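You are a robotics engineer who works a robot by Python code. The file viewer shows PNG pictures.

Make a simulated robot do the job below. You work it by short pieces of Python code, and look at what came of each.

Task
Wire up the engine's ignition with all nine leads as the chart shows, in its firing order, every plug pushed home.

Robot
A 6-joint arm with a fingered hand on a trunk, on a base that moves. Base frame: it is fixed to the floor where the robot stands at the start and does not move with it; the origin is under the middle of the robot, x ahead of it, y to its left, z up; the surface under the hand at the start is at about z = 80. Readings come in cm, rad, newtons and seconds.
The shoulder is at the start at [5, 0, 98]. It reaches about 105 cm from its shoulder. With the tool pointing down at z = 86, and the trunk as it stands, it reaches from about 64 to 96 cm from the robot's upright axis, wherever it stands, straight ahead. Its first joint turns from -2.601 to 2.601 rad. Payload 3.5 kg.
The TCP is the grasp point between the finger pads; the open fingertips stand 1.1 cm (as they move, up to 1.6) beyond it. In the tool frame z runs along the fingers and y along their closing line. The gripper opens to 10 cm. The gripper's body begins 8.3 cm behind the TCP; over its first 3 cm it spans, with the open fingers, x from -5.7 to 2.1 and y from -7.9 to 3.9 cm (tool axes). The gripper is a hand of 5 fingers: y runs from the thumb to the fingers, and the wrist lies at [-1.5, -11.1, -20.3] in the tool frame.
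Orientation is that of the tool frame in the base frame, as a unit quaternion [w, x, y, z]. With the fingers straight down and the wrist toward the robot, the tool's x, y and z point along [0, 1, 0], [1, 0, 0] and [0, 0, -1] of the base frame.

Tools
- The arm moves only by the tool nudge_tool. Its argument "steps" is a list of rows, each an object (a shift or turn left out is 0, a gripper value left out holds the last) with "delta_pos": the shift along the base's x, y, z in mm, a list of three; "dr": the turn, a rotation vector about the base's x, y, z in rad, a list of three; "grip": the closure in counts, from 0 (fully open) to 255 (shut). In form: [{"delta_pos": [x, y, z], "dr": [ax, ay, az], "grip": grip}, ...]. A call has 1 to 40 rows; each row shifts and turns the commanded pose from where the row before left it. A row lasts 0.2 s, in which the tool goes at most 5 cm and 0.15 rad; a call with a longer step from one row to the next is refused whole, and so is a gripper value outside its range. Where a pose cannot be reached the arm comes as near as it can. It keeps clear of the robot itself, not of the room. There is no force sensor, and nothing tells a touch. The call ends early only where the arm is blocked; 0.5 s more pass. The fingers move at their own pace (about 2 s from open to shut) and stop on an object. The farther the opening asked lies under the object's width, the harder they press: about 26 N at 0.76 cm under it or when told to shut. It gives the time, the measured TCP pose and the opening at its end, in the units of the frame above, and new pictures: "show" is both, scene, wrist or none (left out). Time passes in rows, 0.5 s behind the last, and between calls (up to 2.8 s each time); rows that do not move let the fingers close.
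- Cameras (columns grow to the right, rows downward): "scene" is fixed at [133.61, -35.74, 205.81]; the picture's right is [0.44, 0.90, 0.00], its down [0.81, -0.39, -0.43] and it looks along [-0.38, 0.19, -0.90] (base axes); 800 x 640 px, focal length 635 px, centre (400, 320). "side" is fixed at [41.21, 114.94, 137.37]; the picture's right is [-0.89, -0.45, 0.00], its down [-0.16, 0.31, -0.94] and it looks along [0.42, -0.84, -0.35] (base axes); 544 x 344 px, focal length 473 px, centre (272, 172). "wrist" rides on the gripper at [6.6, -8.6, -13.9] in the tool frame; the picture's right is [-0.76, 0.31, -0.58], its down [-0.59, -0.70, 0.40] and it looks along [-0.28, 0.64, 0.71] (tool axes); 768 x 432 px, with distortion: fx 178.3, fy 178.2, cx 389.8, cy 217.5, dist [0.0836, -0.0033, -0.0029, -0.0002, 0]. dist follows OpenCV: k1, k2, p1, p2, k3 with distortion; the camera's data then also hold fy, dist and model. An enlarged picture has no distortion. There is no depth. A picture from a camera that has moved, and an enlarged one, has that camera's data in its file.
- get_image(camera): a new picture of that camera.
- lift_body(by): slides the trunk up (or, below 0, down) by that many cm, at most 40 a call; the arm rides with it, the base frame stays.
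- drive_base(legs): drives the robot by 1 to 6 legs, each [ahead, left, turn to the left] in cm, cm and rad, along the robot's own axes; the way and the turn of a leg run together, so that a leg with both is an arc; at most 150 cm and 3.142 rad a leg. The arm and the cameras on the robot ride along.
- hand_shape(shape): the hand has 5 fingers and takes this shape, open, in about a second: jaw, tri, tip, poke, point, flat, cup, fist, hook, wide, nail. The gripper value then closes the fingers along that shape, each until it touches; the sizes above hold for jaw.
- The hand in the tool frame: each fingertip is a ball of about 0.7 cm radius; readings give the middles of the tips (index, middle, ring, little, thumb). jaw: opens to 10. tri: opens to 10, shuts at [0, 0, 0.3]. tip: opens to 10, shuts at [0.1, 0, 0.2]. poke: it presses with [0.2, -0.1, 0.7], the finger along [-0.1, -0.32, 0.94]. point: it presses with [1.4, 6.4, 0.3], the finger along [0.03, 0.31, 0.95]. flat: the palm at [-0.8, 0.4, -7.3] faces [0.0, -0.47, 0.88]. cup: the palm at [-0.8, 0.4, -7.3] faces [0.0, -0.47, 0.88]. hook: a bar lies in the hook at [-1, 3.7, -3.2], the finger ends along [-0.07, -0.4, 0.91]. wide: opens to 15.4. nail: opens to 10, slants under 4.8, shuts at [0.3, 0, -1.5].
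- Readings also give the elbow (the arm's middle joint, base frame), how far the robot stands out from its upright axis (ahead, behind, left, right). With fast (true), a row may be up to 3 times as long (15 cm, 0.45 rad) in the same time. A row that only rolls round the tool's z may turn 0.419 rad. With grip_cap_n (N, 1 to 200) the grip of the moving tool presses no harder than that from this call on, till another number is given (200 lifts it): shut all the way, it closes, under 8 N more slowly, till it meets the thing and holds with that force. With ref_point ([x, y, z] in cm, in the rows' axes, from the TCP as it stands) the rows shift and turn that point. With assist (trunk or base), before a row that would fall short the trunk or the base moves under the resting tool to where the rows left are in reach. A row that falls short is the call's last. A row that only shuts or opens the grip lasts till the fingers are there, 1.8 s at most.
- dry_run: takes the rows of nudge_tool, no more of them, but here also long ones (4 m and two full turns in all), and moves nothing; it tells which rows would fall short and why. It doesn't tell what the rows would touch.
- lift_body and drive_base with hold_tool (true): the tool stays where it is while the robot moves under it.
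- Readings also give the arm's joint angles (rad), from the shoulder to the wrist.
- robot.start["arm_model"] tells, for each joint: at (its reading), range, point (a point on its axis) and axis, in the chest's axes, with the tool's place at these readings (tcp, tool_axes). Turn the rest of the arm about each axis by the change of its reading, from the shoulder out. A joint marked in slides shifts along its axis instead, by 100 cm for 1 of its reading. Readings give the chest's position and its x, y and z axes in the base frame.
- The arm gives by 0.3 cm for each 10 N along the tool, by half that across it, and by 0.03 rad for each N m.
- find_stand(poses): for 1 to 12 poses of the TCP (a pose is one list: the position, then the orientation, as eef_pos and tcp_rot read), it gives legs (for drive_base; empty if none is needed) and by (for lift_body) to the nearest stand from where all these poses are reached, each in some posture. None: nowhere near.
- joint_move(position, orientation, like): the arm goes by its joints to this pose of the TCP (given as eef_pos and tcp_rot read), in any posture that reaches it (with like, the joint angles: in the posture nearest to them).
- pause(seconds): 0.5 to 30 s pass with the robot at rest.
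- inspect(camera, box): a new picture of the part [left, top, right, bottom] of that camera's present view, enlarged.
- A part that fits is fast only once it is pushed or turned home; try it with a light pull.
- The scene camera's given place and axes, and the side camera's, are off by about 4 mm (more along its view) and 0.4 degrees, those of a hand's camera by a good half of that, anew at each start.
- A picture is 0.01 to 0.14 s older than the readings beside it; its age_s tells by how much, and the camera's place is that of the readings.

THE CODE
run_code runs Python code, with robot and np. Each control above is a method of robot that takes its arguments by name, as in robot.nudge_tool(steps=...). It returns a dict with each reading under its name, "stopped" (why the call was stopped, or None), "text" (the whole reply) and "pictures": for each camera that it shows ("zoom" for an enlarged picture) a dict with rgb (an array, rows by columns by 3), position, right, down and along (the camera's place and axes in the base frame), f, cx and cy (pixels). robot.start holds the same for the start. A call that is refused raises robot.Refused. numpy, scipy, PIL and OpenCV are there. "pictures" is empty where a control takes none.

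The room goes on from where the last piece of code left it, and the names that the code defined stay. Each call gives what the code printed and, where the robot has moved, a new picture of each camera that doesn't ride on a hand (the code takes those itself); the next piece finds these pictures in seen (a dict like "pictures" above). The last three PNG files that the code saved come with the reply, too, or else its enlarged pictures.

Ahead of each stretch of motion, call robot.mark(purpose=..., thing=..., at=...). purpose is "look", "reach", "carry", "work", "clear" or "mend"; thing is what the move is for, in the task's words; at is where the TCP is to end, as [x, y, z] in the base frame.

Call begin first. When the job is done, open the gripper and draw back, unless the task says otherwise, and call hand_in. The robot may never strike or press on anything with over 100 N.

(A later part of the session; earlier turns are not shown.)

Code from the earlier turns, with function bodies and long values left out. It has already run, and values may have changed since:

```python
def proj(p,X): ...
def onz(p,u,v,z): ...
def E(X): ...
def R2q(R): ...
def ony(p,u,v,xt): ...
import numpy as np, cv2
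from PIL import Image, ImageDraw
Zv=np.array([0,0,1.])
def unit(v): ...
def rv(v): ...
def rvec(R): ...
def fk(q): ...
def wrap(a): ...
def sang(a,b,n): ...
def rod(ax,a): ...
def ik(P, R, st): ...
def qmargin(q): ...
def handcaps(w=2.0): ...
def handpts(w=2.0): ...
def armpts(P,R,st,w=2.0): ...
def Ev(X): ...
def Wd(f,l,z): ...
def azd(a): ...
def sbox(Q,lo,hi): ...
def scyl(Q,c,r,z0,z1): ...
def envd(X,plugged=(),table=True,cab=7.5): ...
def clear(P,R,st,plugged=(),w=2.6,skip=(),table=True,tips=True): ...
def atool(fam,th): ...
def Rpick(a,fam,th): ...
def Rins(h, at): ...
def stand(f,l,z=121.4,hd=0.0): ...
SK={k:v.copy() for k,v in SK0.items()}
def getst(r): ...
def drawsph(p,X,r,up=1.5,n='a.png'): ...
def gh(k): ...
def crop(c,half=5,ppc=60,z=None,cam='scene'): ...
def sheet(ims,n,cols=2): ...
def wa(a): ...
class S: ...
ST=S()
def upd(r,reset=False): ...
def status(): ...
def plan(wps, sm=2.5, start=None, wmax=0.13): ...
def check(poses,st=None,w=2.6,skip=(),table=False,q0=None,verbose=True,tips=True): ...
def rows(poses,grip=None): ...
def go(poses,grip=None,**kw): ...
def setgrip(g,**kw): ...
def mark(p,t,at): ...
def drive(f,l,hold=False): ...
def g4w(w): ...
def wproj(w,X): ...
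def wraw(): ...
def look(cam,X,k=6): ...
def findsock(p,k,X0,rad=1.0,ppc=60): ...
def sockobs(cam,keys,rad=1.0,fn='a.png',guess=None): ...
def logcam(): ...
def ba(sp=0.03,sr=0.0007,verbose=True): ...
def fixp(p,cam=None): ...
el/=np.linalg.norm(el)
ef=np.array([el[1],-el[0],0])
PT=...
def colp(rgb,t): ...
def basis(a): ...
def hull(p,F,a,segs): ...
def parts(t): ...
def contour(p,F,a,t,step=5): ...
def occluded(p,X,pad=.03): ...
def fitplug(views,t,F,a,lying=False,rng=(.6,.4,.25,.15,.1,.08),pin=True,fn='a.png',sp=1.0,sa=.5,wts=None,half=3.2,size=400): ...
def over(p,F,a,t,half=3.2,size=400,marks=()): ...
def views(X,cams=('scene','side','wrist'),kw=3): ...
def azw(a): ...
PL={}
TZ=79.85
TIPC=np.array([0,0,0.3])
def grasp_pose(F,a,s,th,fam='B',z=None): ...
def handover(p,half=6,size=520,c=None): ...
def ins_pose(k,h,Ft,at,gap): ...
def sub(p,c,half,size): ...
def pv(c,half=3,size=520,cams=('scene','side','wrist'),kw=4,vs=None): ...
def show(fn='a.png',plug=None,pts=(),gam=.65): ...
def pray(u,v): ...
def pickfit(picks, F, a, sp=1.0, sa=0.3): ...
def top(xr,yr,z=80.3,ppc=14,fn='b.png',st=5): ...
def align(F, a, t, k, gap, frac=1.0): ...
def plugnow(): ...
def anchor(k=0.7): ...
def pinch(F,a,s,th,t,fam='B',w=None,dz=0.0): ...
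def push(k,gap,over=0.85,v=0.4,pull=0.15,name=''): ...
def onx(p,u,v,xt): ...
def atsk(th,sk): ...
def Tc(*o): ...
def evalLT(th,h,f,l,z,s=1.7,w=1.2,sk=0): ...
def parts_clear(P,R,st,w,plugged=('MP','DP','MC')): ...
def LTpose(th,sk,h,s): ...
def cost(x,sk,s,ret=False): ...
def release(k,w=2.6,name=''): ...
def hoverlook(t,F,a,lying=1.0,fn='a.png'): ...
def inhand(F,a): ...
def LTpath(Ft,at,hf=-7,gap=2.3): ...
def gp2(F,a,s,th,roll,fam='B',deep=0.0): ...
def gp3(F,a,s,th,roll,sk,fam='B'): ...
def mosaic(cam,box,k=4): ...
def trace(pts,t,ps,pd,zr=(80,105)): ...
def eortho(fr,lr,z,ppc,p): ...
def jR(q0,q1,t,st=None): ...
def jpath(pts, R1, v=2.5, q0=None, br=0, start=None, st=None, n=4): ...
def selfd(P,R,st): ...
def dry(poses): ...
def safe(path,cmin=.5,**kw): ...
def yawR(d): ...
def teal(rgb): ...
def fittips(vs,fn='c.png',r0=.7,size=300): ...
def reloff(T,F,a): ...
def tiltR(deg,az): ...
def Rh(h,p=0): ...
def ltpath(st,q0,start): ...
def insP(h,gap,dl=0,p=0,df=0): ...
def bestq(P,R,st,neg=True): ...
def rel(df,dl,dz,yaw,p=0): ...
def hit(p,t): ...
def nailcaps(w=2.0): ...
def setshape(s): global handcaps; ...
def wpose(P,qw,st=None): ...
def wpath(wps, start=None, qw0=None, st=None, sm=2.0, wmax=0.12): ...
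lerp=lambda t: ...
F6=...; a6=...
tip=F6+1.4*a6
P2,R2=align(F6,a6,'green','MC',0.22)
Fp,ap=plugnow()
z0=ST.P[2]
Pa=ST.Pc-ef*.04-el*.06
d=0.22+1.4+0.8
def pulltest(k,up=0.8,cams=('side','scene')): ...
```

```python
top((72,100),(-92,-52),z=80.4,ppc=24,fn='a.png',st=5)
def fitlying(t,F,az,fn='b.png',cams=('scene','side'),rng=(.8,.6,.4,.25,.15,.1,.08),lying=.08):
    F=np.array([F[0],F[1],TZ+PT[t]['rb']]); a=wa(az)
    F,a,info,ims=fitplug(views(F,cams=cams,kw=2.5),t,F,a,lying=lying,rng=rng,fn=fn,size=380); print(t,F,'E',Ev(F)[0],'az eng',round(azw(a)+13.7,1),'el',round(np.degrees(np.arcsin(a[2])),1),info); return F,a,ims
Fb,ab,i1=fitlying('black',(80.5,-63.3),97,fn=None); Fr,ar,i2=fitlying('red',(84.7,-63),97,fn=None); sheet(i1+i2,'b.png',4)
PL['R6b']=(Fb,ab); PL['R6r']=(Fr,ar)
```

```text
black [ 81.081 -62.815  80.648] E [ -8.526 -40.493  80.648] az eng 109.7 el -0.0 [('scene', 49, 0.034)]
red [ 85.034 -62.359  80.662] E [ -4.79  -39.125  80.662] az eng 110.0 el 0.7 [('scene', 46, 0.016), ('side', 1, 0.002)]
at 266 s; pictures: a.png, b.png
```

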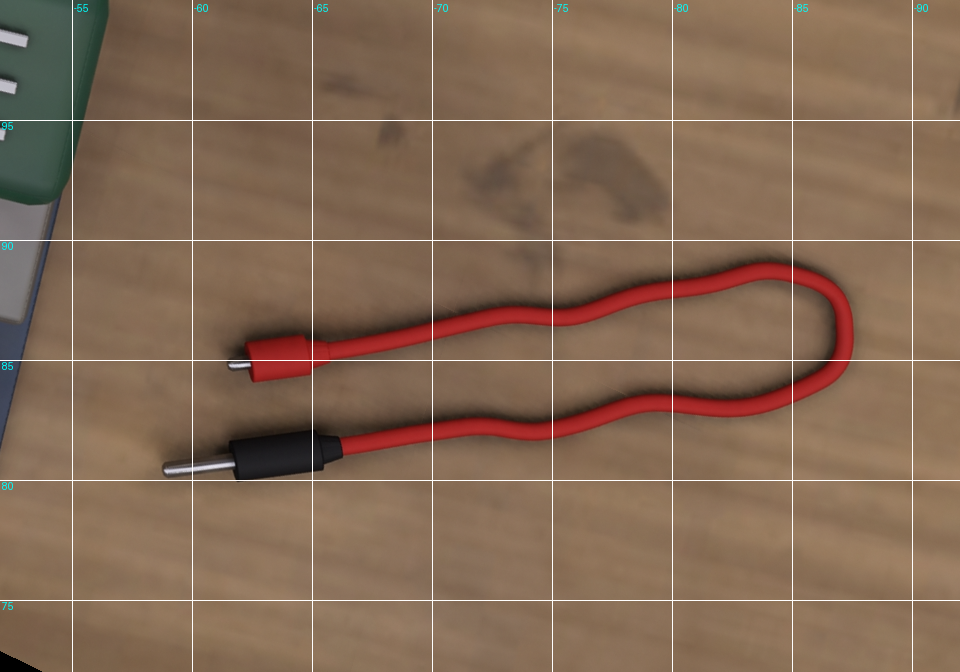

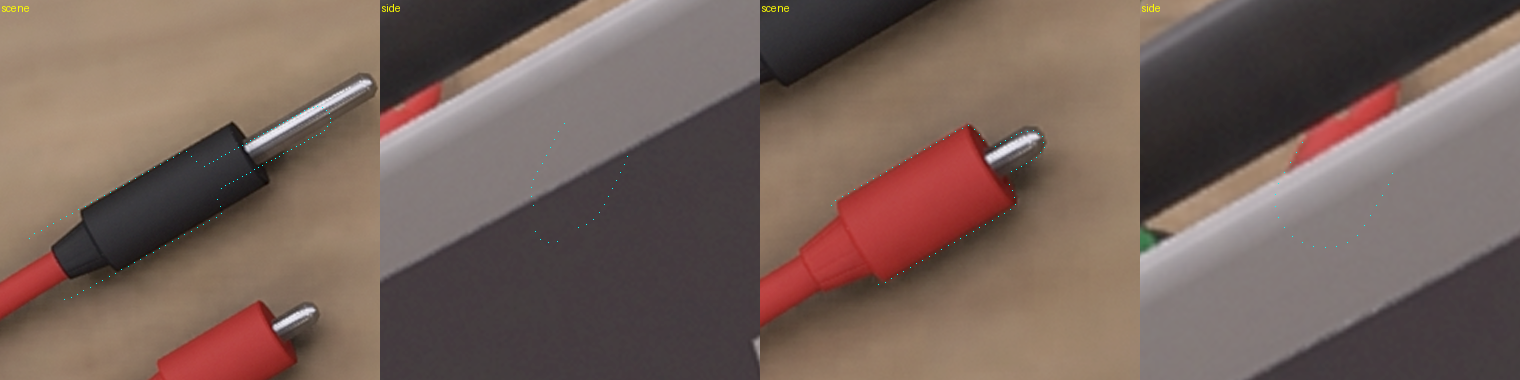

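```python
Fb,ab,i1=fitlying('black',(80.95,-61.7),96,fn='b.png',cams=('scene',)); PL['R6b']=(Fb,ab)
setshape('tip'); pl=ST.plugged+['MC']
def ev(P,R,st,pl,w,skip=(),table=True):
    qs=ik(P,R,st); c=clear(P,R,st,pl,w=w,skip=skip,table=table); return [q[3:].round(2).tolist() for q in qs[:1]],[round(float(qmargin(q)),2) for q in qs],round(selfd(P,R,st),1),c
def inspose(k,h,fam,th,s,gap=0):
    R=Rins(h,atool(fam,th)); return SK[k]+Zv*(s+gap)-R@TIPC,R
for f,l in ((-79,-70),(-79,-64),(-77,-55)):
    st=stand(f,l,121.2); print('stand',f,l)
    for n_,(F,a),s in (('black',PL['R6b'],2.4),('red',PL['R6r'],1.4)):
        P,R=grasp_pose(F,a,s,55,'A'); print('  pick',n_,ev(P,R,st,pl,2.6,table=False))
    for th in (50,56):
      for h in (-40,-20,0,20,40):
        print('  C6',th,h,ev(*inspose('C6',h,'A',th,2.4),st,pl,1.2,skip=('sC6',)),'\n      T6',ev(*inspose('T6',h,'A',th,1.5),st,pl,1.2,skip=('sT6',)))
```

```text
black [ 80.955 -61.705  80.651] E [ -8.908 -39.443  80.651] az eng 109.7 el 0.1 [('scene', 77, 0.02)]
stand -79 -70
  pick black ([[0.21, 1.29, -0.94, -0.63]], [0.46, 0.46], 3.6, (4.77, 'chart', 'boom'))
  pick red ([[0.24, 1.29, -0.94, -0.6]], [0.44, 0.44], 3.6, (4.17, 'chart', 'boom'))
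  C6 50 -40 ([[0.27, -0.66, -0.67, -0.07]], [0.32, -0.07], 5.0, (-0.13, 'chart', 'boom')) 
      T6 ([[0.34, -0.82, -0.91, 0.22]], [-0.04, -0.04], 5.2, (1.32, 'sT2', 'thb'))
  C6 50 -20 ([[0.25, -0.14, -0.5, -0.77]], [0.43, -0.13], 4.5, (-0.07, 'chart', 'boom')) 
      T6 ([[0.3, -0.57, -0.65, -0.21]], [0.15, 0.07], 4.8, (1.32, 'sT2', 'thb'))
  C6 50 0 ([[0.25, 0.51, -0.58, -1.6]], [0.43, 0.23], 4.1, (0.63, 'chart', 'boom')) 
      T6 ([[0.28, -0.01, -0.52, -0.94]], [0.24, -0.27], 4.3, (0.45, 'chart', 'cam'))
  C6 50 20 ([[0.27, 0.82, -0.84, -2.1]], [0.31, 0.31], 3.8, (1.14, 'chart', 'boom')) 
      T6 ([[0.29, 0.57, -0.64, -1.69]], [0.22, 0.22], 4.0, (0.65, 'chart', 'boom'))
  C6 50 40 ([[0.31, 0.92, -1.15, -2.39]], [0.1, 0.1], 3.7, (1.23, 'cover', 'thb')) 
      T6 ([[0.32, 0.83, -0.92, -2.13]], [0.08, 0.08], 3.7, (1.27, 'chart', 'boom'))
  C6 56 -40 ([[0.27, -0.5, -0.68, -0.16]], [0.31, 0.02], 4.8, (0.67, 'cover', 'mid')) 
      T6 ([[0.34, -0.7, -0.89, 0.19]], [-0.02, -0.02], 5.2, (1.32, 'sT2', 'thb'))
  C6 56 -20 ([[0.25, 0.0, -0.57, -0.84]], [0.39, -0.28], 4.3, (1.14, 'chart', 'boom')) 
      T6 ([[0.31, -0.4, -0.67, -0.29]], [0.13, 0.12], 4.6, (1.32, 'sT2', 'thb'))
  C6 56 0 ([[0.26, 0.51, -0.68, -1.54]], [0.36, 0.23], 3.8, (1.73, 'chart', 'boom')) 
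      T6 ([[0.29, 0.11, -0.61, -0.99]], [0.19, -0.17], 4.1, (0.46, 'chart', 'cam'))
  C6 56 20 ([[0.29, 0.76, -0.93, -1.99]], [0.23, 0.23], 3.5, (1.76, 'cover', 'thb')) 
      T6 ([[0.3, 0.55, -0.75, -1.61]], [0.14, 0.14], 3.6, (1.41, 'sT3', 'idx'))
  C6 56 40 ([[0.33, 0.85, -1.22, -2.28]], [0.03, 0.03], 3.4, (1.14, 'cover', 'thb')) 
      T6 ([[0.33, 0.77, -1.0, -2.02]], [-0.0, -0.0], 3.3, (1.45, 'sT3', 'idx'))
stand -79 -64
  pick black ([[0.2, 1.27, -1.02, -0.67]], [0.45, 0.45], 3.3, (3.14, 'chart', 'boom'))
  pick red ([[0.24, 1.27, -1.02, -0.64]], [0.46, 0.46], 3.4, (2.41, 'chart', 'boom'))
  C6 50 -40 ([[0.23, -0.61, -0.63, -0.15]], [0.5, 0.01], 4.9, (-0.19, 'chart', 'boom')) 
      T6 ([[0.29, -0.81, -0.88, 0.19]], [0.2, 0.05], 5.2, (1.32, 'sT2', 'thb'))
  C6 50 -20 ([[0.21, -0.02, -0.48, -0.92]], [0.59, -0.25], 4.5, (0.02, 'chart', 'boom')) 
      T6 ([[0.25, -0.52, -0.62, -0.27]], [0.39, 0.13], 4.8, (1.32, 'sT2', 'thb'))
  C6 50 0 ([[0.22, 0.59, -0.61, -1.72]], [0.57, 0.31], 4.1, (0.62, 'chart', 'boom')) 
      T6 ([[0.24, 0.08, -0.51, -1.05]], [0.47, -0.2], 4.3, (0.45, 'chart', 'cam'))
  C6 50 20 ([[0.25, 0.85, -0.9, -2.17]], [0.43, 0.43], 3.8, (1.27, 'chart', 'boom')) 
      T6 ([[0.25, 0.63, -0.67, -1.77]], [0.42, 0.35], 3.9, (0.78, 'chart', 'boom'))
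  C6 50 40 ([[0.29, 0.93, -1.21, -2.44]], [0.21, 0.21], 3.8, (1.23, 'cover', 'thb')) 
      T6 ([[0.28, 0.85, -0.96, -2.18]], [0.27, 0.27], 3.7, (1.26, 'chart', 'boom'))
  C6 56 -40 ([[0.24, -0.44, -0.65, -0.25]], [0.48, 0.11], 4.8, (0.67, 'cover', 'mid')) 
      T6 ([[0.29, -0.68, -0.86, 0.15]], [0.22, 0.01], 5.1, (1.32, 'sT2', 'thb'))
  C6 56 -20 ([[0.22, 0.1, -0.57, -0.98]], [0.54, -0.18], 4.2, (1.25, 'chart', 'boom')) 
      T6 ([[0.26, -0.35, -0.65, -0.36]], [0.36, 0.08], 4.6, (1.32, 'sT2', 'thb'))
  C6 56 0 ([[0.23, 0.57, -0.72, -1.64]], [0.5, 0.3], 3.7, (1.68, 'chart', 'boom')) 
      T6 ([[0.25, 0.18, -0.61, -1.08]], [0.41, -0.1], 4.0, (0.46, 'chart', 'cam'))
  C6 56 20 ([[0.26, 0.79, -0.98, -2.05]], [0.35, 0.35], 3.4, (1.76, 'cover', 'thb')) 
      T6 ([[0.26, 0.6, -0.77, -1.69]], [0.35, 0.32], 3.6, (1.41, 'sT3', 'idx'))
  C6 56 40 ([[0.3, 0.86, -1.27, -2.34]], [0.13, 0.13], 3.4, (1.14, 'cover', 'thb')) 
      T6 ([[0.29, 0.79, -1.04, -2.08]], [0.19, 0.19], 3.3, (1.45, 'sT3', 'idx'))
stand -77 -55
  pick black ([[0.19, 1.23, -1.15, -0.72]], [0.44, 0.44], 2.8, (0.11, 'chart', 'boom'))
  pick red ([[0.23, 1.23, -1.14, -0.69]], [0.47, 0.47], 2.9, (-0.9, 'chart', 'boom'))
  C6 50 -40 ([[0.17, -0.52, -0.56, -0.28]], [0.72, 0.14], 4.9, (-0.16, 'chart', 'boom')) 
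      T6 ([[0.21, -0.8, -0.83, 0.16]], [0.62, 0.02], 5.2, (1.32, 'sT2', 'thb'))
  C6 50 -20 ([[0.16, 0.16, -0.47, -1.15]], [0.71, -0.12], 4.4, (0.26, 'chart', 'boom')) 
      T6 ([[0.17, -0.46, -0.57, -0.36]], [0.75, 0.19], 4.7, (1.32, 'sT2', 'thb'))
  C6 50 0 ([[0.17, 0.71, -0.67, -1.88]], [0.72, 0.43], 4.0, (0.68, 'chart', 'boom')) 
      T6 ([[0.16, 0.21, -0.51, -1.21]], [0.74, -0.07], 4.3, (0.45, 'chart', 'cam'))
  C6 50 20 ([[0.2, 0.89, -0.97, -2.27]], [0.66, 0.61], 3.8, (1.49, 'chart', 'boom')) 
      T6 ([[0.17, 0.7, -0.71, -1.89]], [0.75, 0.42], 3.9, (0.88, 'chart', 'boom'))
  C6 50 40 ([[0.25, 0.93, -1.29, -2.52]], [0.42, 0.42], 3.8, (1.23, 'cover', 'thb')) 
      T6 ([[0.21, 0.89, -1.01, -2.26]], [0.61, 0.61], 3.7, (1.4, 'chart', 'boom'))
  C6 56 -40 ([[0.17, -0.33, -0.6, -0.4]], [0.74, 0.06], 4.7, (0.67, 'cover', 'mid')) 
      T6 ([[0.21, -0.66, -0.81, 0.1]], [0.63, -0.04], 5.1, (1.32, 'sT2', 'thb'))
  C6 56 -20 ([[0.17, 0.25, -0.57, -1.18]], [0.74, -0.03], 4.1, (1.44, 'chart', 'boom')) 
      T6 ([[0.18, -0.28, -0.61, -0.46]], [0.76, 0.01], 4.5, (1.32, 'sT2', 'thb'))
  C6 56 0 ([[0.18, 0.66, -0.77, -1.78]], [0.74, 0.38], 3.7, (1.78, 'chart', 'boom')) 
      T6 ([[0.17, 0.28, -0.61, -1.21]], [0.76, 0.0], 4.0, (0.46, 'chart', 'cam'))
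  C6 56 20 ([[0.21, 0.82, -1.05, -2.15]], [0.59, 0.54], 3.4, (1.76, 'cover', 'thb')) 
      T6 ([[0.19, 0.66, -0.81, -1.79]], [0.71, 0.38], 3.6, (1.41, 'sT3', 'idx'))
  C6 56 40 ([[0.26, 0.86, -1.34, -2.41]], [0.35, 0.35], 3.5, (1.14, 'cover', 'thb')) 
      T6 ([[0.22, 0.82, -1.09, -2.15]], [0.53, 0.53], 3.3, (1.45, 'sT3', 'idx'))
at 266 s; pictures: b.png
```

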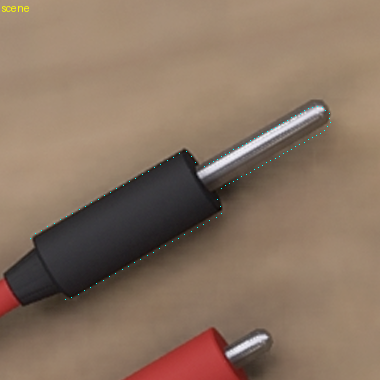

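```python
setshape('nail')
stR=stand(-79,-64,121.2); dP=np.array([stR[0]-ST.st[0],stR[1]-ST.st[1],0])
Pg,Rg=grasp_pose(Fb,ab,2.4,55,'A'); Ptr=Wd(-7,-52,104)-dP; print('travel TCP',Ev(Ptr))
qtr=ik(Ptr,Rg,ST.st)[0]; print(qtr.round(2))
P0=ST.Pc-Zv*.15; q0=ST.q[4:]; lerp=lambda t:q0+(qtr[4:]-q0)*t
Pb=P0-ST.Rc[:,2]*3.0+Zv*.5; qb=ik(Pb,ST.Rc,ST.st)[1][4:]
wp=[(Pb,qb,.8),(Pb+Zv*5-ef*.5,qb+(qtr[4:]-qb)*.08,1.8),(Wd(-7,27,99),lerp(.4),3.2),(Wd(-4,42,103),lerp(.75),3.8),(Ptr,qtr[4:],3.8)]
path=wpath(wp,start=P0,wmax=.14); pl=ST.plugged+['MC']; q=ST.q
for P,R in path[::2]: q=min(ik(P,R,ST.st),key=lambda x:np.abs(x-q)[4:].sum()); print(Ev(P)[0].round(1),q[3:].round(2),clear(P,R,ST.st,pl,w=2.2))
print(dry([(P0,ST.Rc)]+path),len(path))
for t_ in np.linspace(0,1,12): print(clear(Ptr+dP*t_,Rg,(ST.st[0]+dP[0]*t_,ST.st[1]+dP[1]*t_,0,121),pl,w=3),end=' ')
```

```text
travel TCP [[ -4.605  58.443 104.   ]]
[ 0.38  1.46  0.    0.16  1.11 -1.3  -0.38]
[-9.2 19.4 85.7] [0.07 0.46 0.39 0.99] (0.19, 'pMC', 'thb')
[-10.4  19.3  86.3] [0.06 0.43 0.39 1.02] (0.87, 'pMC', 'thb')
[-11.7  19.2  87.3] [0.05 0.4  0.38 1.04] (2.04, 'pMC', 'thb')
[-12.2  19.2  90.4] [0.02 0.43 0.3  0.98] (2.77, 'pMC', 'idx')
[-10.7  21.6  94.1] [0.01 0.53 0.09 0.79] (2.3, 'pMC', 'idx')
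[-7.9 25.7 97.8] [ 0.01  0.68 -0.19  0.53] (4.47, 'pMC', 'rng')
[ -6.2  30.9 100. ] [ 0.02  0.78 -0.44  0.32] (5.73, 'pMP', 'lit')
[ -5.1  36.6 101.6] [ 0.04  0.87 -0.66  0.14] (8.72, 'pMP', 'lit')
[ -4.2  42.4 102.9] [ 0.07  0.95 -0.88 -0.04] (12.89, 'cover', 'plm')
[ -4.2  48.8 103.4] [ 0.1   1.01 -1.05 -0.18] (15.49, 'cover', 'plm')
[ -4.5  55.2 103.8] [ 0.13  1.08 -1.21 -0.31] (19.39, 'pMP', 'boom')
[ -4.6  58.4 104. ] [ 0.16  1.11 -1.3  -0.38] (19.46, 'cover', 'boom')
True 23
(19.46, 'cover', 'boom') (14.93, 'cover', 'plm') (9.11, 'cover', 'lit') (7.62, 'cover', 'lit') (7.75, 'cover', 'lit') (4.84, 'chart', 'boom') (4.82, 'chart', 'boom') (4.82, 'chart', 'boom') (4.82, 'chart', 'boom') (4.82, 'chart', 'boom') (5.01, 'chart', 'boom') (11.33, 'chart', 'boom')
at 266 s; pictures: scene, side
```

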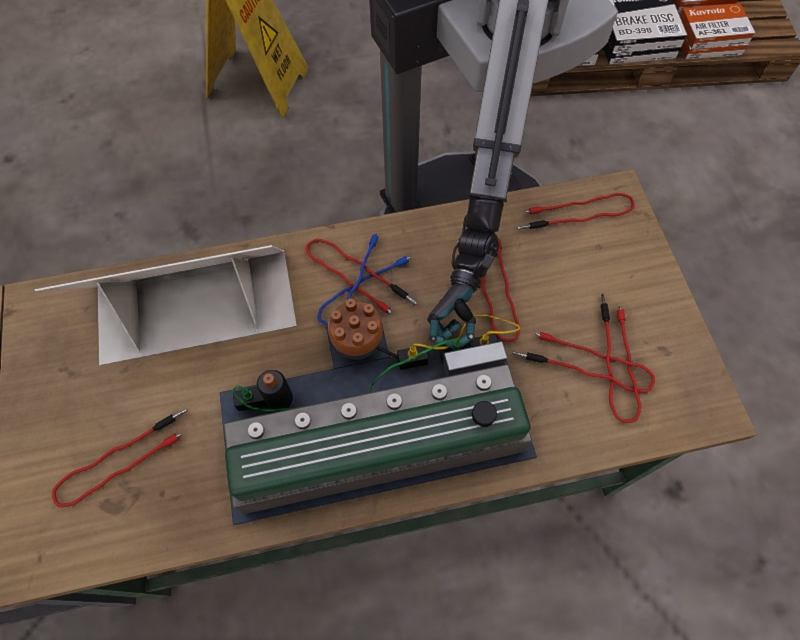

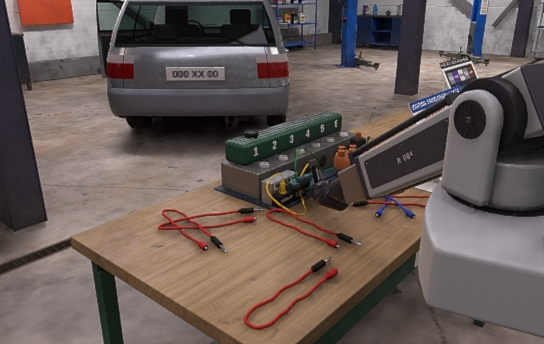

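```python
Ptr=Ptr+Zv*2; qtr=ik(Ptr,Rg,ST.st)[0]
mark('clear','green plug in module COIL',Pb+Zv*7)
r=robot.nudge_tool(steps=rows([(P0,ST.Rc),(P0,ST.Rc)],grip=g4w(2.2))); ST.Pc=P0; upd(r); status(); ST.plugged.append('MC')
wp=[(Pb,qb,.8),(Pb+Zv*7-ef*.3,qb+(qtr[4:]-qb)*.1,1.8)]
path=wpath(wp,wmax=.14); check(path,w=2.2)
if ST.w>1.3 and dry(path):
    go(path)
    pv(SK['MC']+Zv*4,7,size=520,kw=1.5,cams=('scene','side')); show('a.png',(SK['MC'],-Zv,'green'))
```

```text
t 266.7 P [94.64 -4.31 85.68] E [-9.037 19.56  85.68 ] err [-0.016  0.131  0.087] rerr [-0.001 -0.002  0.002] w 2.31 stopped None
   q [0.649 0.979 0.    0.075 0.468 0.394 0.99 ] stand [-76.646  46.484 121.09 ] -0.002 idx [ 0.27  1.89 -1.45] thb [ 0.16 -2.04 -1.48]
rows 10 clear (0.19, 'pMC', 'thb', 0) qmargin (np.float64(0.031), 9, array([0.7 , 1.11, 0.  , 0.01, 0.46, 0.22, 0.92])) jump 0.04 qend [0.7  1.11 0.   0.01 0.46 0.22 0.92]
t 269.0 P [91.46 -3.85 94.04] E [-12.236  19.263  94.04 ] err [-0.075  0.054  0.064] rerr [ 0.003  0.002 -0.002] w 2.31 stopped None
   q [0.698 1.11  0.    0.007 0.503 0.215 0.874] stand [-76.656  46.482 121.08 ] -0.002 idx [ 0.27  1.89 -1.45] thb [ 0.3  -1.88 -1.44]
at 269 s; pictures: scene, side, a.png
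```

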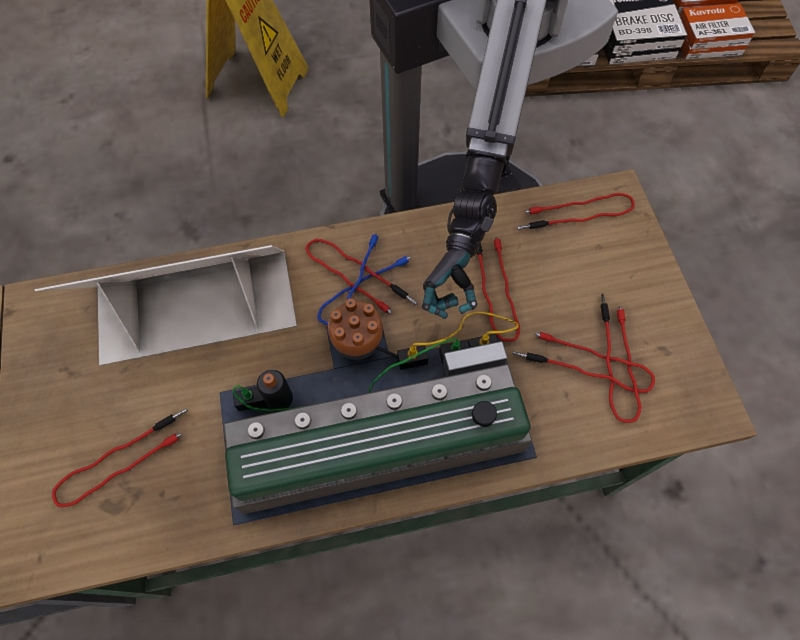

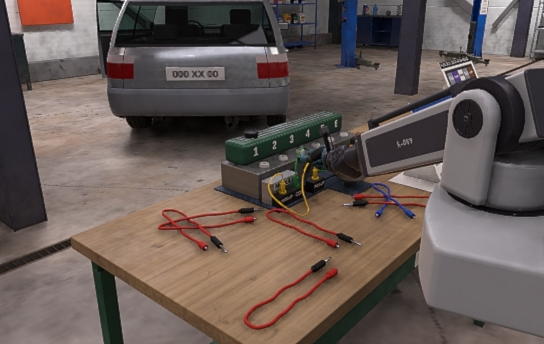

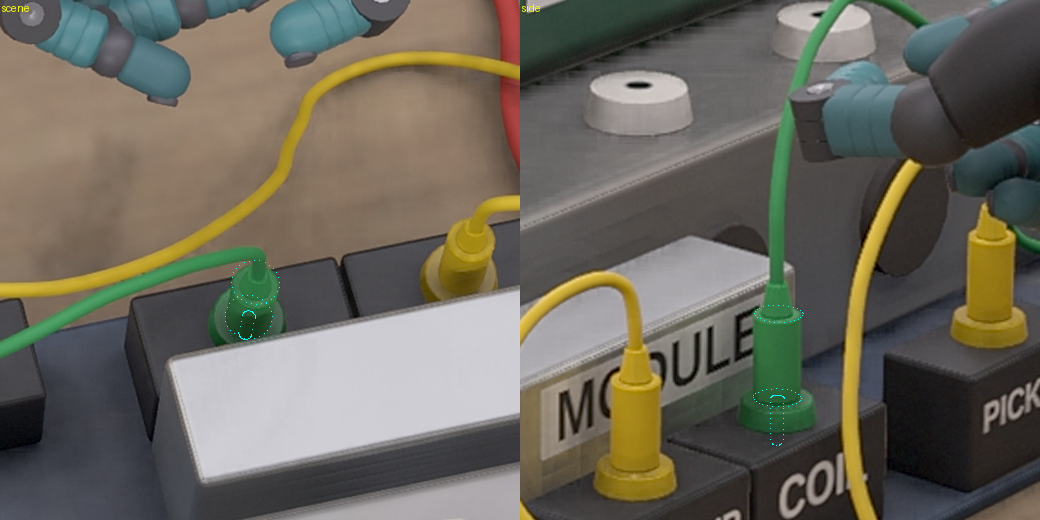

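```python
anchor(.5); q0=ST.q[4:]; lerp=lambda t:q0+(qtr[4:]-q0)*t
wp=[(Wd(-9.5,20,100.5),lerp(.25),2.6),(Wd(-5.5,31,104),lerp(.5),3.6),(Wd(-4,44,106),lerp(.78),3.8),(Ptr,qtr[4:],3.8)]
path=wpath(wp,wmax=.14)
if safe(path,2,w=2.2):
    mark('reach','red lead 6, black plug',Pg)
    go(path)
    r=robot.hand_shape(shape='tip'); upd(r); setshape('tip')
    drive(-79,-64); print(ST.r['text'])
```

```text
anchor: cam-tcp [-0.006 -0.073  0.028] Pc [91.496 -3.895 94.015]
rows 17 clear (3.82, 'pMC', 'thb', 0) qmargin (np.float64(0.009), 1, array([0.71, 1.18, 0.  , 0.  , 0.53, 0.08, 0.79])) jump 0.14 qend [ 0.38  1.5   0.    0.15  1.1  -1.31 -0.35]
   self 3.42
at 269 s; pictures: none, as the robot has not moved
```

```python
wp=[(Wd(-8.3,19.5,100.5),lerp(.25),2.6),(Wd(-4.5,31,104),lerp(.5),3.6),(Wd(-4,44,106),lerp(.78),3.8),(Ptr,qtr[4:],3.8)]
path=wpath(wp,wmax=.14)
if safe(path,2,w=2.2):
    mark('reach','red lead 6, black plug',Pg)
    go(path)
    r=robot.hand_shape(shape='tip'); upd(r); setshape('tip')
    drive(-79,-64); print(ST.r['text'])
```

```text
rows 17 clear (3.73, 'pMC', 'thb', 0) qmargin (np.float64(0.027), 0, array([0.7 , 1.13, 0.  , 0.01, 0.49, 0.18, 0.88])) jump 0.13 qend [ 0.38  1.5   0.    0.15  1.1  -1.31 -0.35]
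   self 3.42
t 272.9 P [108.18  32.5  105.81] E [ -4.488  58.517 105.81 ] err [ 0.131  0.045 -0.19 ] rerr [0.003 0.    0.002] w 2.31 stopped None
   q [ 0.386  1.494  0.     0.157  1.101 -1.316 -0.351] stand [-76.721  46.538 121.03 ] -0.002 idx [ 0.27  1.89 -1.45] thb [ 0.3  -1.88 -1.44]
t 279.9 P [ 78.77 -75.71 105.95] E [ -7.755 -53.571 105.95 ] err [0. 0. 0.] rerr [0. 0. 0.] w 9.95 stopped None
   q [ 0.384  1.494  0.     0.157  1.103 -1.314 -0.349] stand [-80.457 -63.77  121.   ] -0.028 idx [ 0.02  5.59 -0.06] thb [-0.01 -5.86  0.2 ]
time_s: 279.9
eef_pos: [78.77, -75.71, 105.95]
tcp_rot: [-0.341, 0.601, 0.65, 0.315]
width: 9.95
shape: tip
fingertips: [[0.02, 5.59, -0.06], [-1.0, -1.19, -3.17], [-2.34, -1.7, -4.13], [-3.43, -1.63, -4.94], [-0.01, -5.86, 0.2]]
joint angles: [0.384, 1.494, 0.0, 0.157, 1.103, -1.314, -0.349]
elbow: [60.18, -90.09, 116.57]
trunk travel left (down, up): [-70.6, 0.4]
robot x, y, heading: [6.19, -68.86, -0.027]
stands out: [79.3, 34.6, 32.0, 31.6]
chest position: [5.7, -68.61, 121.0]
chest axes: [[0.9996, -0.0281, 0.0006], [0.0281, 0.9996, 0.0001], [-0.0006, -0.0001, 1.0]]
at 280 s; pictures: scene, side
```

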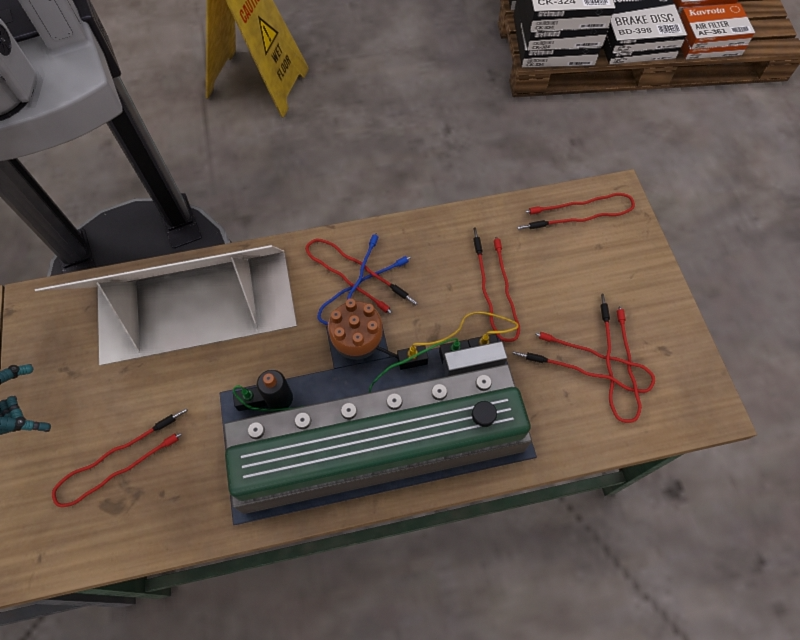

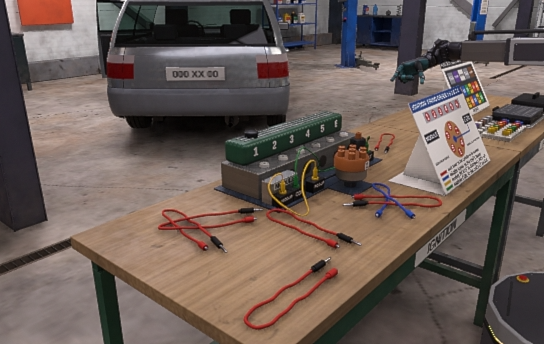

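```python
sdp=fixp(robot.get_image(camera='side')['pictures']['side'],'side')
for u,v in ((478,135),(515,143),(470,128)): print('other bench item',Ev(onz(sdp,u,v,80))[0].round(0))
anchor(.5)
Pg,Rg=grasp_pose(Fb,ab,2.4,55,'A',z=80.77); Ph=Pg-Rg[:,2]*2.5+Zv*1.8
path=plan([(Ph+Zv*8-Rg[:,2]*2,Rg,3.6),(Ph,Rg,2)],sm=2.5)
if safe(path,1.2,w=4,table=True):
    mark('reach','red lead 6, black plug',Pg)
    go(path,grip=g4w(2.9))
    F,a=hoverlook('black',Fb,ab,lying=.08)
```

```text
other bench item [-28. -88.  80.]
other bench item [-44. -85.  80.]
other bench item [-21. -97.  80.]
anchor: cam-tcp [-0.114 -0.265 -0.104] Pc [ 78.741 -75.776 105.924]
rows 12 clear (2.33, 'table', 'lit', 11) qmargin (np.float64(0.513), 11, array([ 0.23,  1.18,  0.  ,  0.21,  1.23, -1.07, -0.61])) jump 0.04 qend [ 0.23  1.18  0.    0.21  1.23 -1.07 -0.61]
   self 3.31
t 282.8 P [ 81.46 -66.23  84.09] E [ -7.358 -43.725  84.09 ] err [ 0.01   0.145 -0.082] rerr [-0.001  0.004 -0.006] w 2.83 stopped None
   q [ 0.23   1.173  0.     0.208  1.227 -1.065 -0.607] stand [-80.455 -63.564 121.1  ] -0.028 idx [0.   2.11 0.37] thb [-0.09 -2.31  0.33]
anchor: cam-tcp [-0.111 -0.334 -0.07 ] Pc [ 81.418 -66.391  84.09 ]
plug [ 80.921 -61.721  80.592] [-0.114  0.993 -0.012] az 96.5 [('scene', 76, 0.032), ('side', 14, 0.068), ('wrist', 37, 0.022)]
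at 283 s; pictures: scene, side, a.png
```

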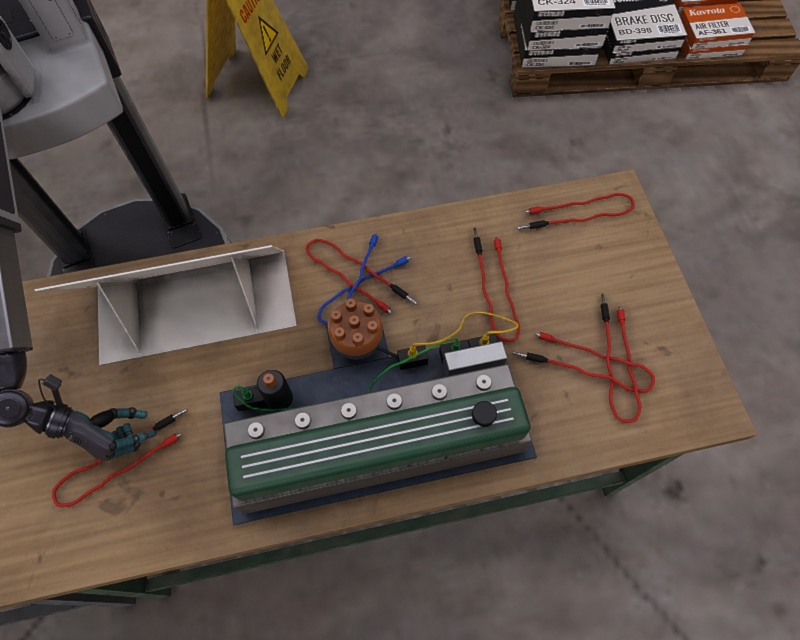

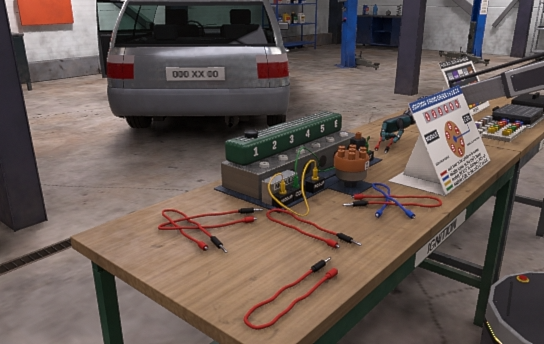

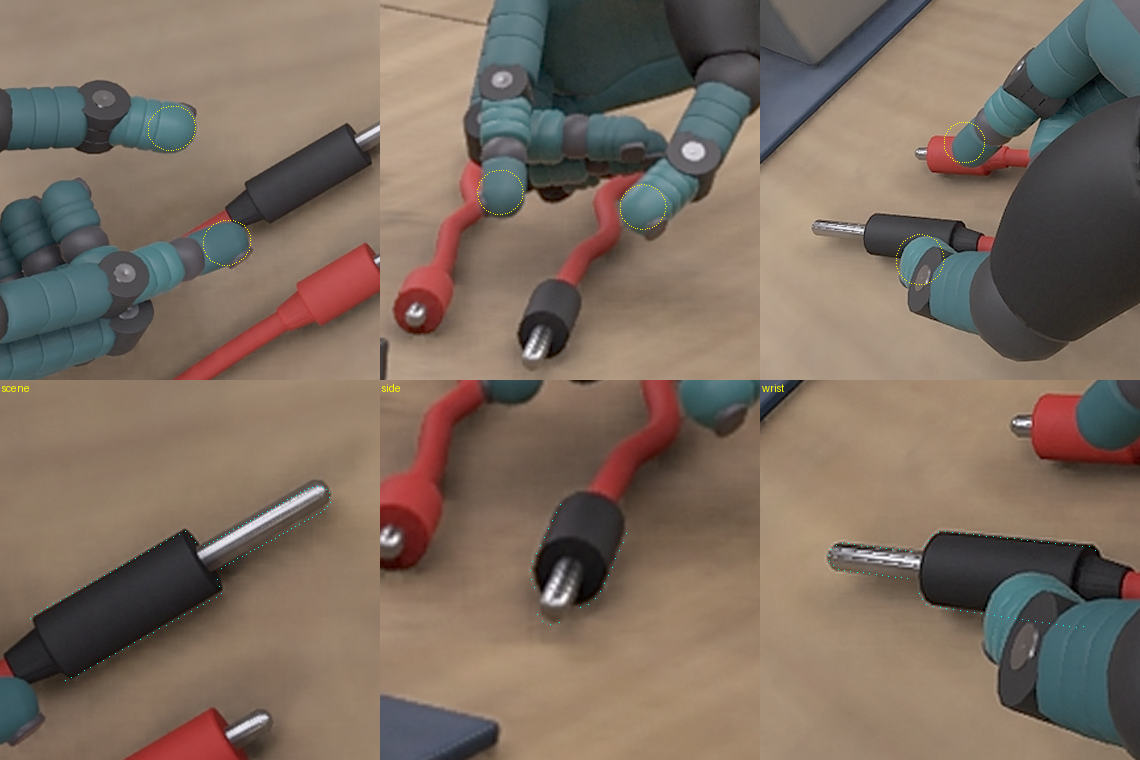

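```python
PL['R6b']=(F,a)
c=ST.P+ST.R@np.array([-3,0,-4.]); pv(c,4.5,size=700,cams=('scene','side'))
ims=[]
for p in ST.pv:
    im=Image.fromarray(np.clip(255*(p['rgb']/255.)**.55,0,255).astype(np.uint8)); dr=ImageDraw.Draw(im)
    for n_,a_,b_,r_ in handcaps(2.9):
        if n_ in('lit','rng'):
            X=ST.P+ST.R@np.array(a_)-Zv*.1; u1,u2=basis(unit(X-p['position'])); th=np.linspace(0,6.28,50)
            dr.point([tuple(x) for x in proj(p,X+r_*(np.outer(np.cos(th),u1)+np.outer(np.sin(th),u2)))],fill=(255,255,0) if n_=='lit' else (255,0,255))
    ims.append(im)
sheet(ims,'a.png',2)
st=ST.st; pl=ST.plugged
for th in (40,44,48):
    P,R=grasp_pose(F,a,2.4,th,'A',z=80.8); print('pick',th,parts_clear(P,R,st,2.9,pl)['table'],clear(P,R,st,pl,w=2.9,table=False))
    for h in (10,20,30,40,50): print('   C6',h,ev(*inspose('C6',h,'A',th,2.5),st,pl,1.2,skip=('sC6',)))
    for h in (-45,-35,-25,-15,30,40): print('   T6',h,ev(*inspose('T6',h,'A',th,1.5),st,pl,1.2,skip=('sT6',)))
```

```text
pick 40 (0.17, 'thb') (0.53, 'chart', 'boom')
   C6 10 ([[0.22, 0.9, -0.6, -2.21]], [0.56, 0.56], 4.5, (-1.27, 'chart', 'boom'))
   C6 20 ([[0.23, 1.0, -0.78, -2.4]], [0.49, 0.49], 4.4, (-0.68, 'chart', 'boom'))
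   C6 30 ([[0.26, 1.05, -0.96, -2.53]], [0.38, 0.38], 4.4, (-0.4, 'chart', 'boom'))
   C6 40 ([[0.28, 1.06, -1.13, -2.64]], [0.25, 0.25], 4.3, (0.19, 'chart', 'boom'))
   C6 50 ([[0.31, 1.06, -1.3, -2.73]], [0.11, 0.11], 4.3, (0.42, 'chart', 'boom'))
   T6 -45 ([[0.32, -1.03, -0.99, 0.3]], [0.08, 0.08], 5.3, (1.35, 'sT2', 'thb'))
   T6 -35 ([[0.29, -0.98, -0.82, 0.17]], [0.21, 0.03], 5.2, (1.3, 'sT2', 'thb'))
   T6 -25 ([[0.27, -0.89, -0.65, -0.0]], [0.33, -0.14], 5.1, (1.3, 'sT2', 'thb'))
   T6 -15 ([[0.25, -0.71, -0.5, -0.26]], [0.42, 0.12], 5.0, (1.32, 'sT2', 'thb'))
   T6 30 ([[0.25, 0.91, -0.67, -2.24]], [0.43, 0.43], 4.4, (-0.95, 'chart', 'boom'))
   T6 40 ([[0.26, 1.0, -0.85, -2.41]], [0.34, 0.34], 4.3, (-0.85, 'chart', 'boom'))
pick 44 (0.17, 'thb') (1.35, 'chart', 'boom')
   C6 10 ([[0.23, 0.84, -0.66, -2.11]], [0.52, 0.52], 4.3, (-0.3, 'chart', 'boom'))
   C6 20 ([[0.24, 0.94, -0.83, -2.3]], [0.44, 0.44], 4.2, (-0.01, 'chart', 'boom'))
   C6 30 ([[0.26, 0.98, -1.0, -2.44]], [0.34, 0.34], 4.1, (0.46, 'chart', 'boom'))
   C6 40 ([[0.29, 1.0, -1.16, -2.56]], [0.21, 0.21], 4.1, (0.81, 'chart', 'boom'))
   C6 50 ([[0.32, 1.0, -1.32, -2.66]], [0.07, 0.07], 4.1, (0.88, 'cover', 'thb'))
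   T6 -45 ([[0.31, -0.95, -0.97, 0.28]], [0.09, 0.09], 5.3, (1.35, 'sT2', 'thb'))
   T6 -35 ([[0.29, -0.89, -0.81, 0.14]], [0.22, -0.0], 5.2, (1.3, 'sT2', 'thb'))
   T6 -25 ([[0.27, -0.78, -0.66, -0.06]], [0.33, -0.08], 5.0, (1.3, 'sT2', 'thb'))
   T6 -15 ([[0.25, -0.57, -0.52, -0.35]], [0.41, 0.21], 4.8, (1.34, 'sT2', 'thb'))
   T6 30 ([[0.25, 0.85, -0.73, -2.14]], [0.39, 0.39], 4.2, (-0.33, 'chart', 'boom'))
   T6 40 ([[0.27, 0.94, -0.89, -2.32]], [0.3, 0.3], 4.1, (-0.01, 'chart', 'boom'))
pick 48 (0.09, 'lit') (1.97, 'chart', 'boom')
   C6 10 ([[0.24, 0.78, -0.73, -2.02]], [0.48, 0.48], 4.0, (0.43, 'chart', 'boom'))
   C6 20 ([[0.25, 0.88, -0.88, -2.21]], [0.4, 0.4], 3.9, (0.9, 'chart', 'boom'))
   C6 30 ([[0.27, 0.93, -1.04, -2.36]], [0.29, 0.29], 3.9, (1.19, 'chart', 'boom'))
   C6 40 ([[0.3, 0.95, -1.2, -2.48]], [0.17, 0.17], 3.9, (1.26, 'cover', 'thb'))
   C6 50 ([[0.32, 0.95, -1.35, -2.59]], [0.04, 0.04], 3.9, (0.83, 'cover', 'thb'))
   T6 -45 ([[0.31, -0.88, -0.95, 0.26]], [0.11, 0.11], 5.3, (1.35, 'sT2', 'thb'))
   T6 -35 ([[0.29, -0.8, -0.8, 0.1]], [0.23, -0.04], 5.1, (1.3, 'sT2', 'thb'))
   T6 -25 ([[0.27, -0.66, -0.66, -0.12]], [0.32, -0.02], 4.9, (1.3, 'sT2', 'thb'))
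   T6 -15 ([[0.25, -0.44, -0.55, -0.43]], [0.39, 0.16], 4.7, (1.33, 'chart', 'boom'))
   T6 30 ([[0.26, 0.8, -0.79, -2.06]], [0.34, 0.34], 3.9, (0.33, 'chart', 'boom'))
   T6 40 ([[0.28, 0.88, -0.94, -2.23]], [0.25, 0.25], 3.8, (0.83, 'chart', 'boom'))
at 283 s; pictures: a.png
```

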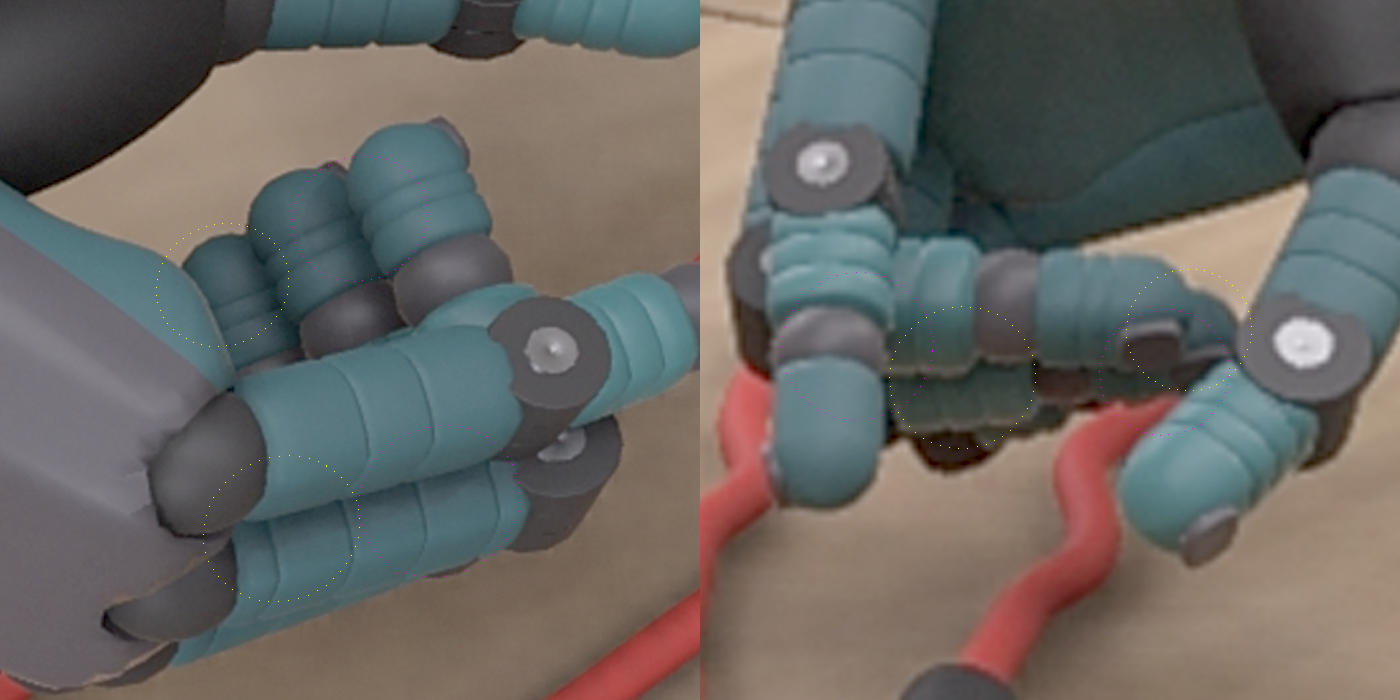

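```python
def pinch2(F,a,s,th,t,fam,cap=12,z=None,pre=1.3,lift=0):
    a=unit(a); z=z or max((F-s*a)[2]+.1,TZ+.9); Pg,Rg=grasp_pose(F,a,s,th,fam,z=z); Pg=Pg-Rg[:,1]*.12
    path=plan([(Pg+Zv*pre,Rg,1.1),(Pg,Rg,.5)],sm=1.5,wmax=.08); print(check(path,w=2.8,tips=False,table=True)[:3])
    if not dry(path): raise RuntimeError('dry')
    go(path); print('tips z',(ST.P+ST.tips[[0,4]]@ST.R.T)[:,2],'plug z',(F-s*a)[2].round(2))
    ST.at=Rg.T@a; ST.Ft=Rg.T@(F-Pg); ST.Ft[1]=.15; ST.t=t; return Pg,Rg
def shut(cap=12):
    r=robot.nudge_tool(steps=[{'grip':255},{},{}],grip_cap_n=cap); upd(r); status()
F[2]=80.63; a=unit(a*[1,1,0])
pinch2(F,a,2.75,45,'black','A')
vs=views(ST.P,kw=2.2); T=fittips(vs,fn=None); reloff(T,F,a)
pv(ST.P,3.5,size=520,vs=vs); show('a.png',(F,a,'black'))
```

```text
rows 7 clear (0.33, 'table', 'lit', 6) qmargin (np.float64(0.5), 6, array([ 0.18,  1.16,  0.  ,  0.2 ,  1.11, -0.95, -0.64])) jump 0.05 qend [ 0.18  1.16  0.    0.2   1.11 -0.95 -0.64]
(0.33, np.float64(0.5), np.float64(0.04773371885225508))
t 284.4 P [ 81.1  -64.48  81.27] E [ -8.118 -42.107  81.27 ] err [-0.038  0.198  0.308] rerr [ 0.001 -0.003  0.001] w 2.85 stopped None
   q [ 0.175  1.166  0.     0.199  1.11  -0.946 -0.639] stand [-80.482 -63.581 121.11 ] -0.028 idx [0.   2.11 0.37] thb [ 0.11 -2.29  0.26]
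tips z [81.016 81.157] plug z 80.63
tip 0 [ 83.252 -64.053  80.885] r 0.62 minus reading [ 0.085 -0.075 -0.131] [31, 31, 31]
tip 4 [ 78.91  -64.58   80.938] r 0.743 minus reading [ 0.114 -0.097 -0.218] [31, 25, 31]
s 2.6 y -0.14 tips beyond the axis -0.28
at 284 s; pictures: scene, side, a.png
```

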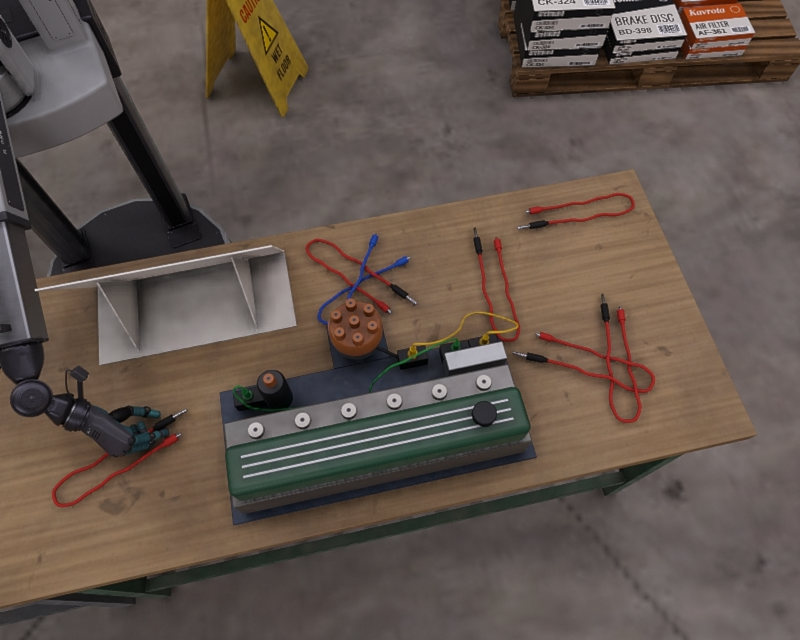

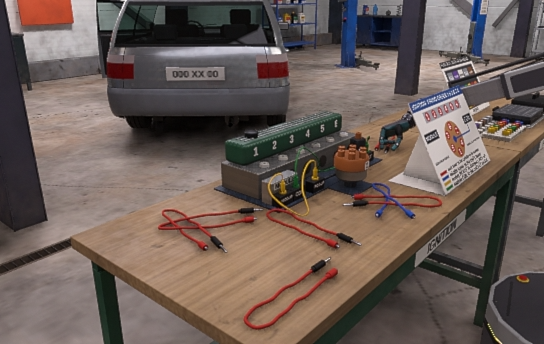

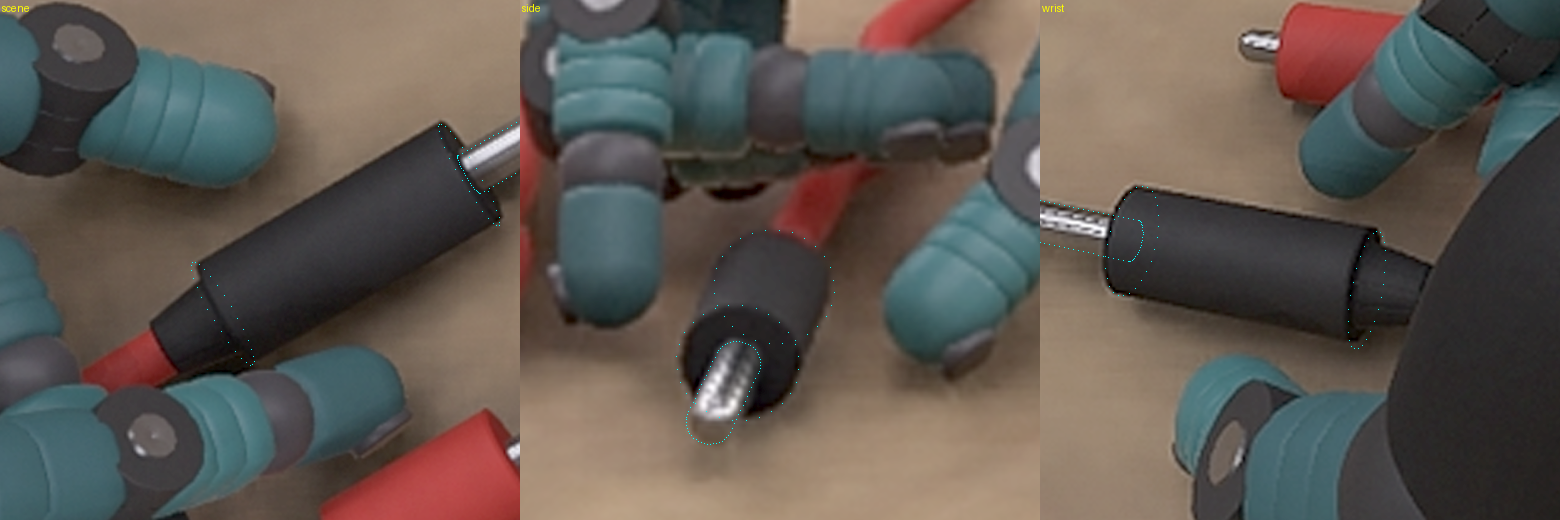

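```python
F1,a1,info,ims=fitplug(vs,'black',F,a,rng=(.2,.15,.1,.08,.08),fn=None); print(F1,a1,info); c,n,y=reloff(T,F1,a1)
dz=min(.3,max(0,-c[2]+.03)); P1=ST.Pc-Zv*dz-a*.15
r=robot.nudge_tool(steps=rows([(P1,ST.Rc)])+[{'grip':255},{},{}],grip_cap_n=12); ST.Pc=P1; upd(r); status()
A_=pv(ST.P,3.2,size=390,kw=2.5,cams=('side','wrist'))
if ST.w>.8:
    mark('carry','red lead 6 black plug to cylinder 6',SK['C6']+Zv*3)
    go(plan([(ST.Pc+Zv*3.5,None,1.0)],sm=1.5))
B_=pv(ST.P,3.2,size=390,kw=2.5,cams=('side','wrist')); ST.pv=A_+B_; show('a.png')
```

```text
[ 80.911 -61.704  80.579] [-0.126  0.991 -0.034] [('scene', 67, 0.032), ('side', 16, 0.043), ('wrist', 49, 0.028)]
s 2.62 y -0.16 tips beyond the axis -0.24
t 285.6 P [ 80.98 -64.76  81.08] E [ -8.169 -42.408  81.08 ] err [-0.175  0.067  0.389] rerr [ 0.001 -0.003  0.001] w 1.53 stopped None
   q [ 0.178  1.164  0.     0.199  1.11  -0.949 -0.642] stand [-80.379 -63.669 121.22 ] -0.028 idx [0.1  1.59 0.33] thb [ 0.3  -1.39  0.28]
t 287.1 P [ 81.19 -64.59  84.09] E [ -8.005 -42.193  84.09 ] err [ 0.035  0.237 -0.101] rerr [ 0.003 -0.002  0.002] w 1.02 stopped None
   q [ 0.176  1.208  0.     0.187  1.084 -0.967 -0.595] stand [-80.282 -63.43  121.03 ] -0.028 idx [0.18 1.29 0.31] thb [ 0.11 -1.41  0.31]
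at 287 s; pictures: scene, side, a.png
```

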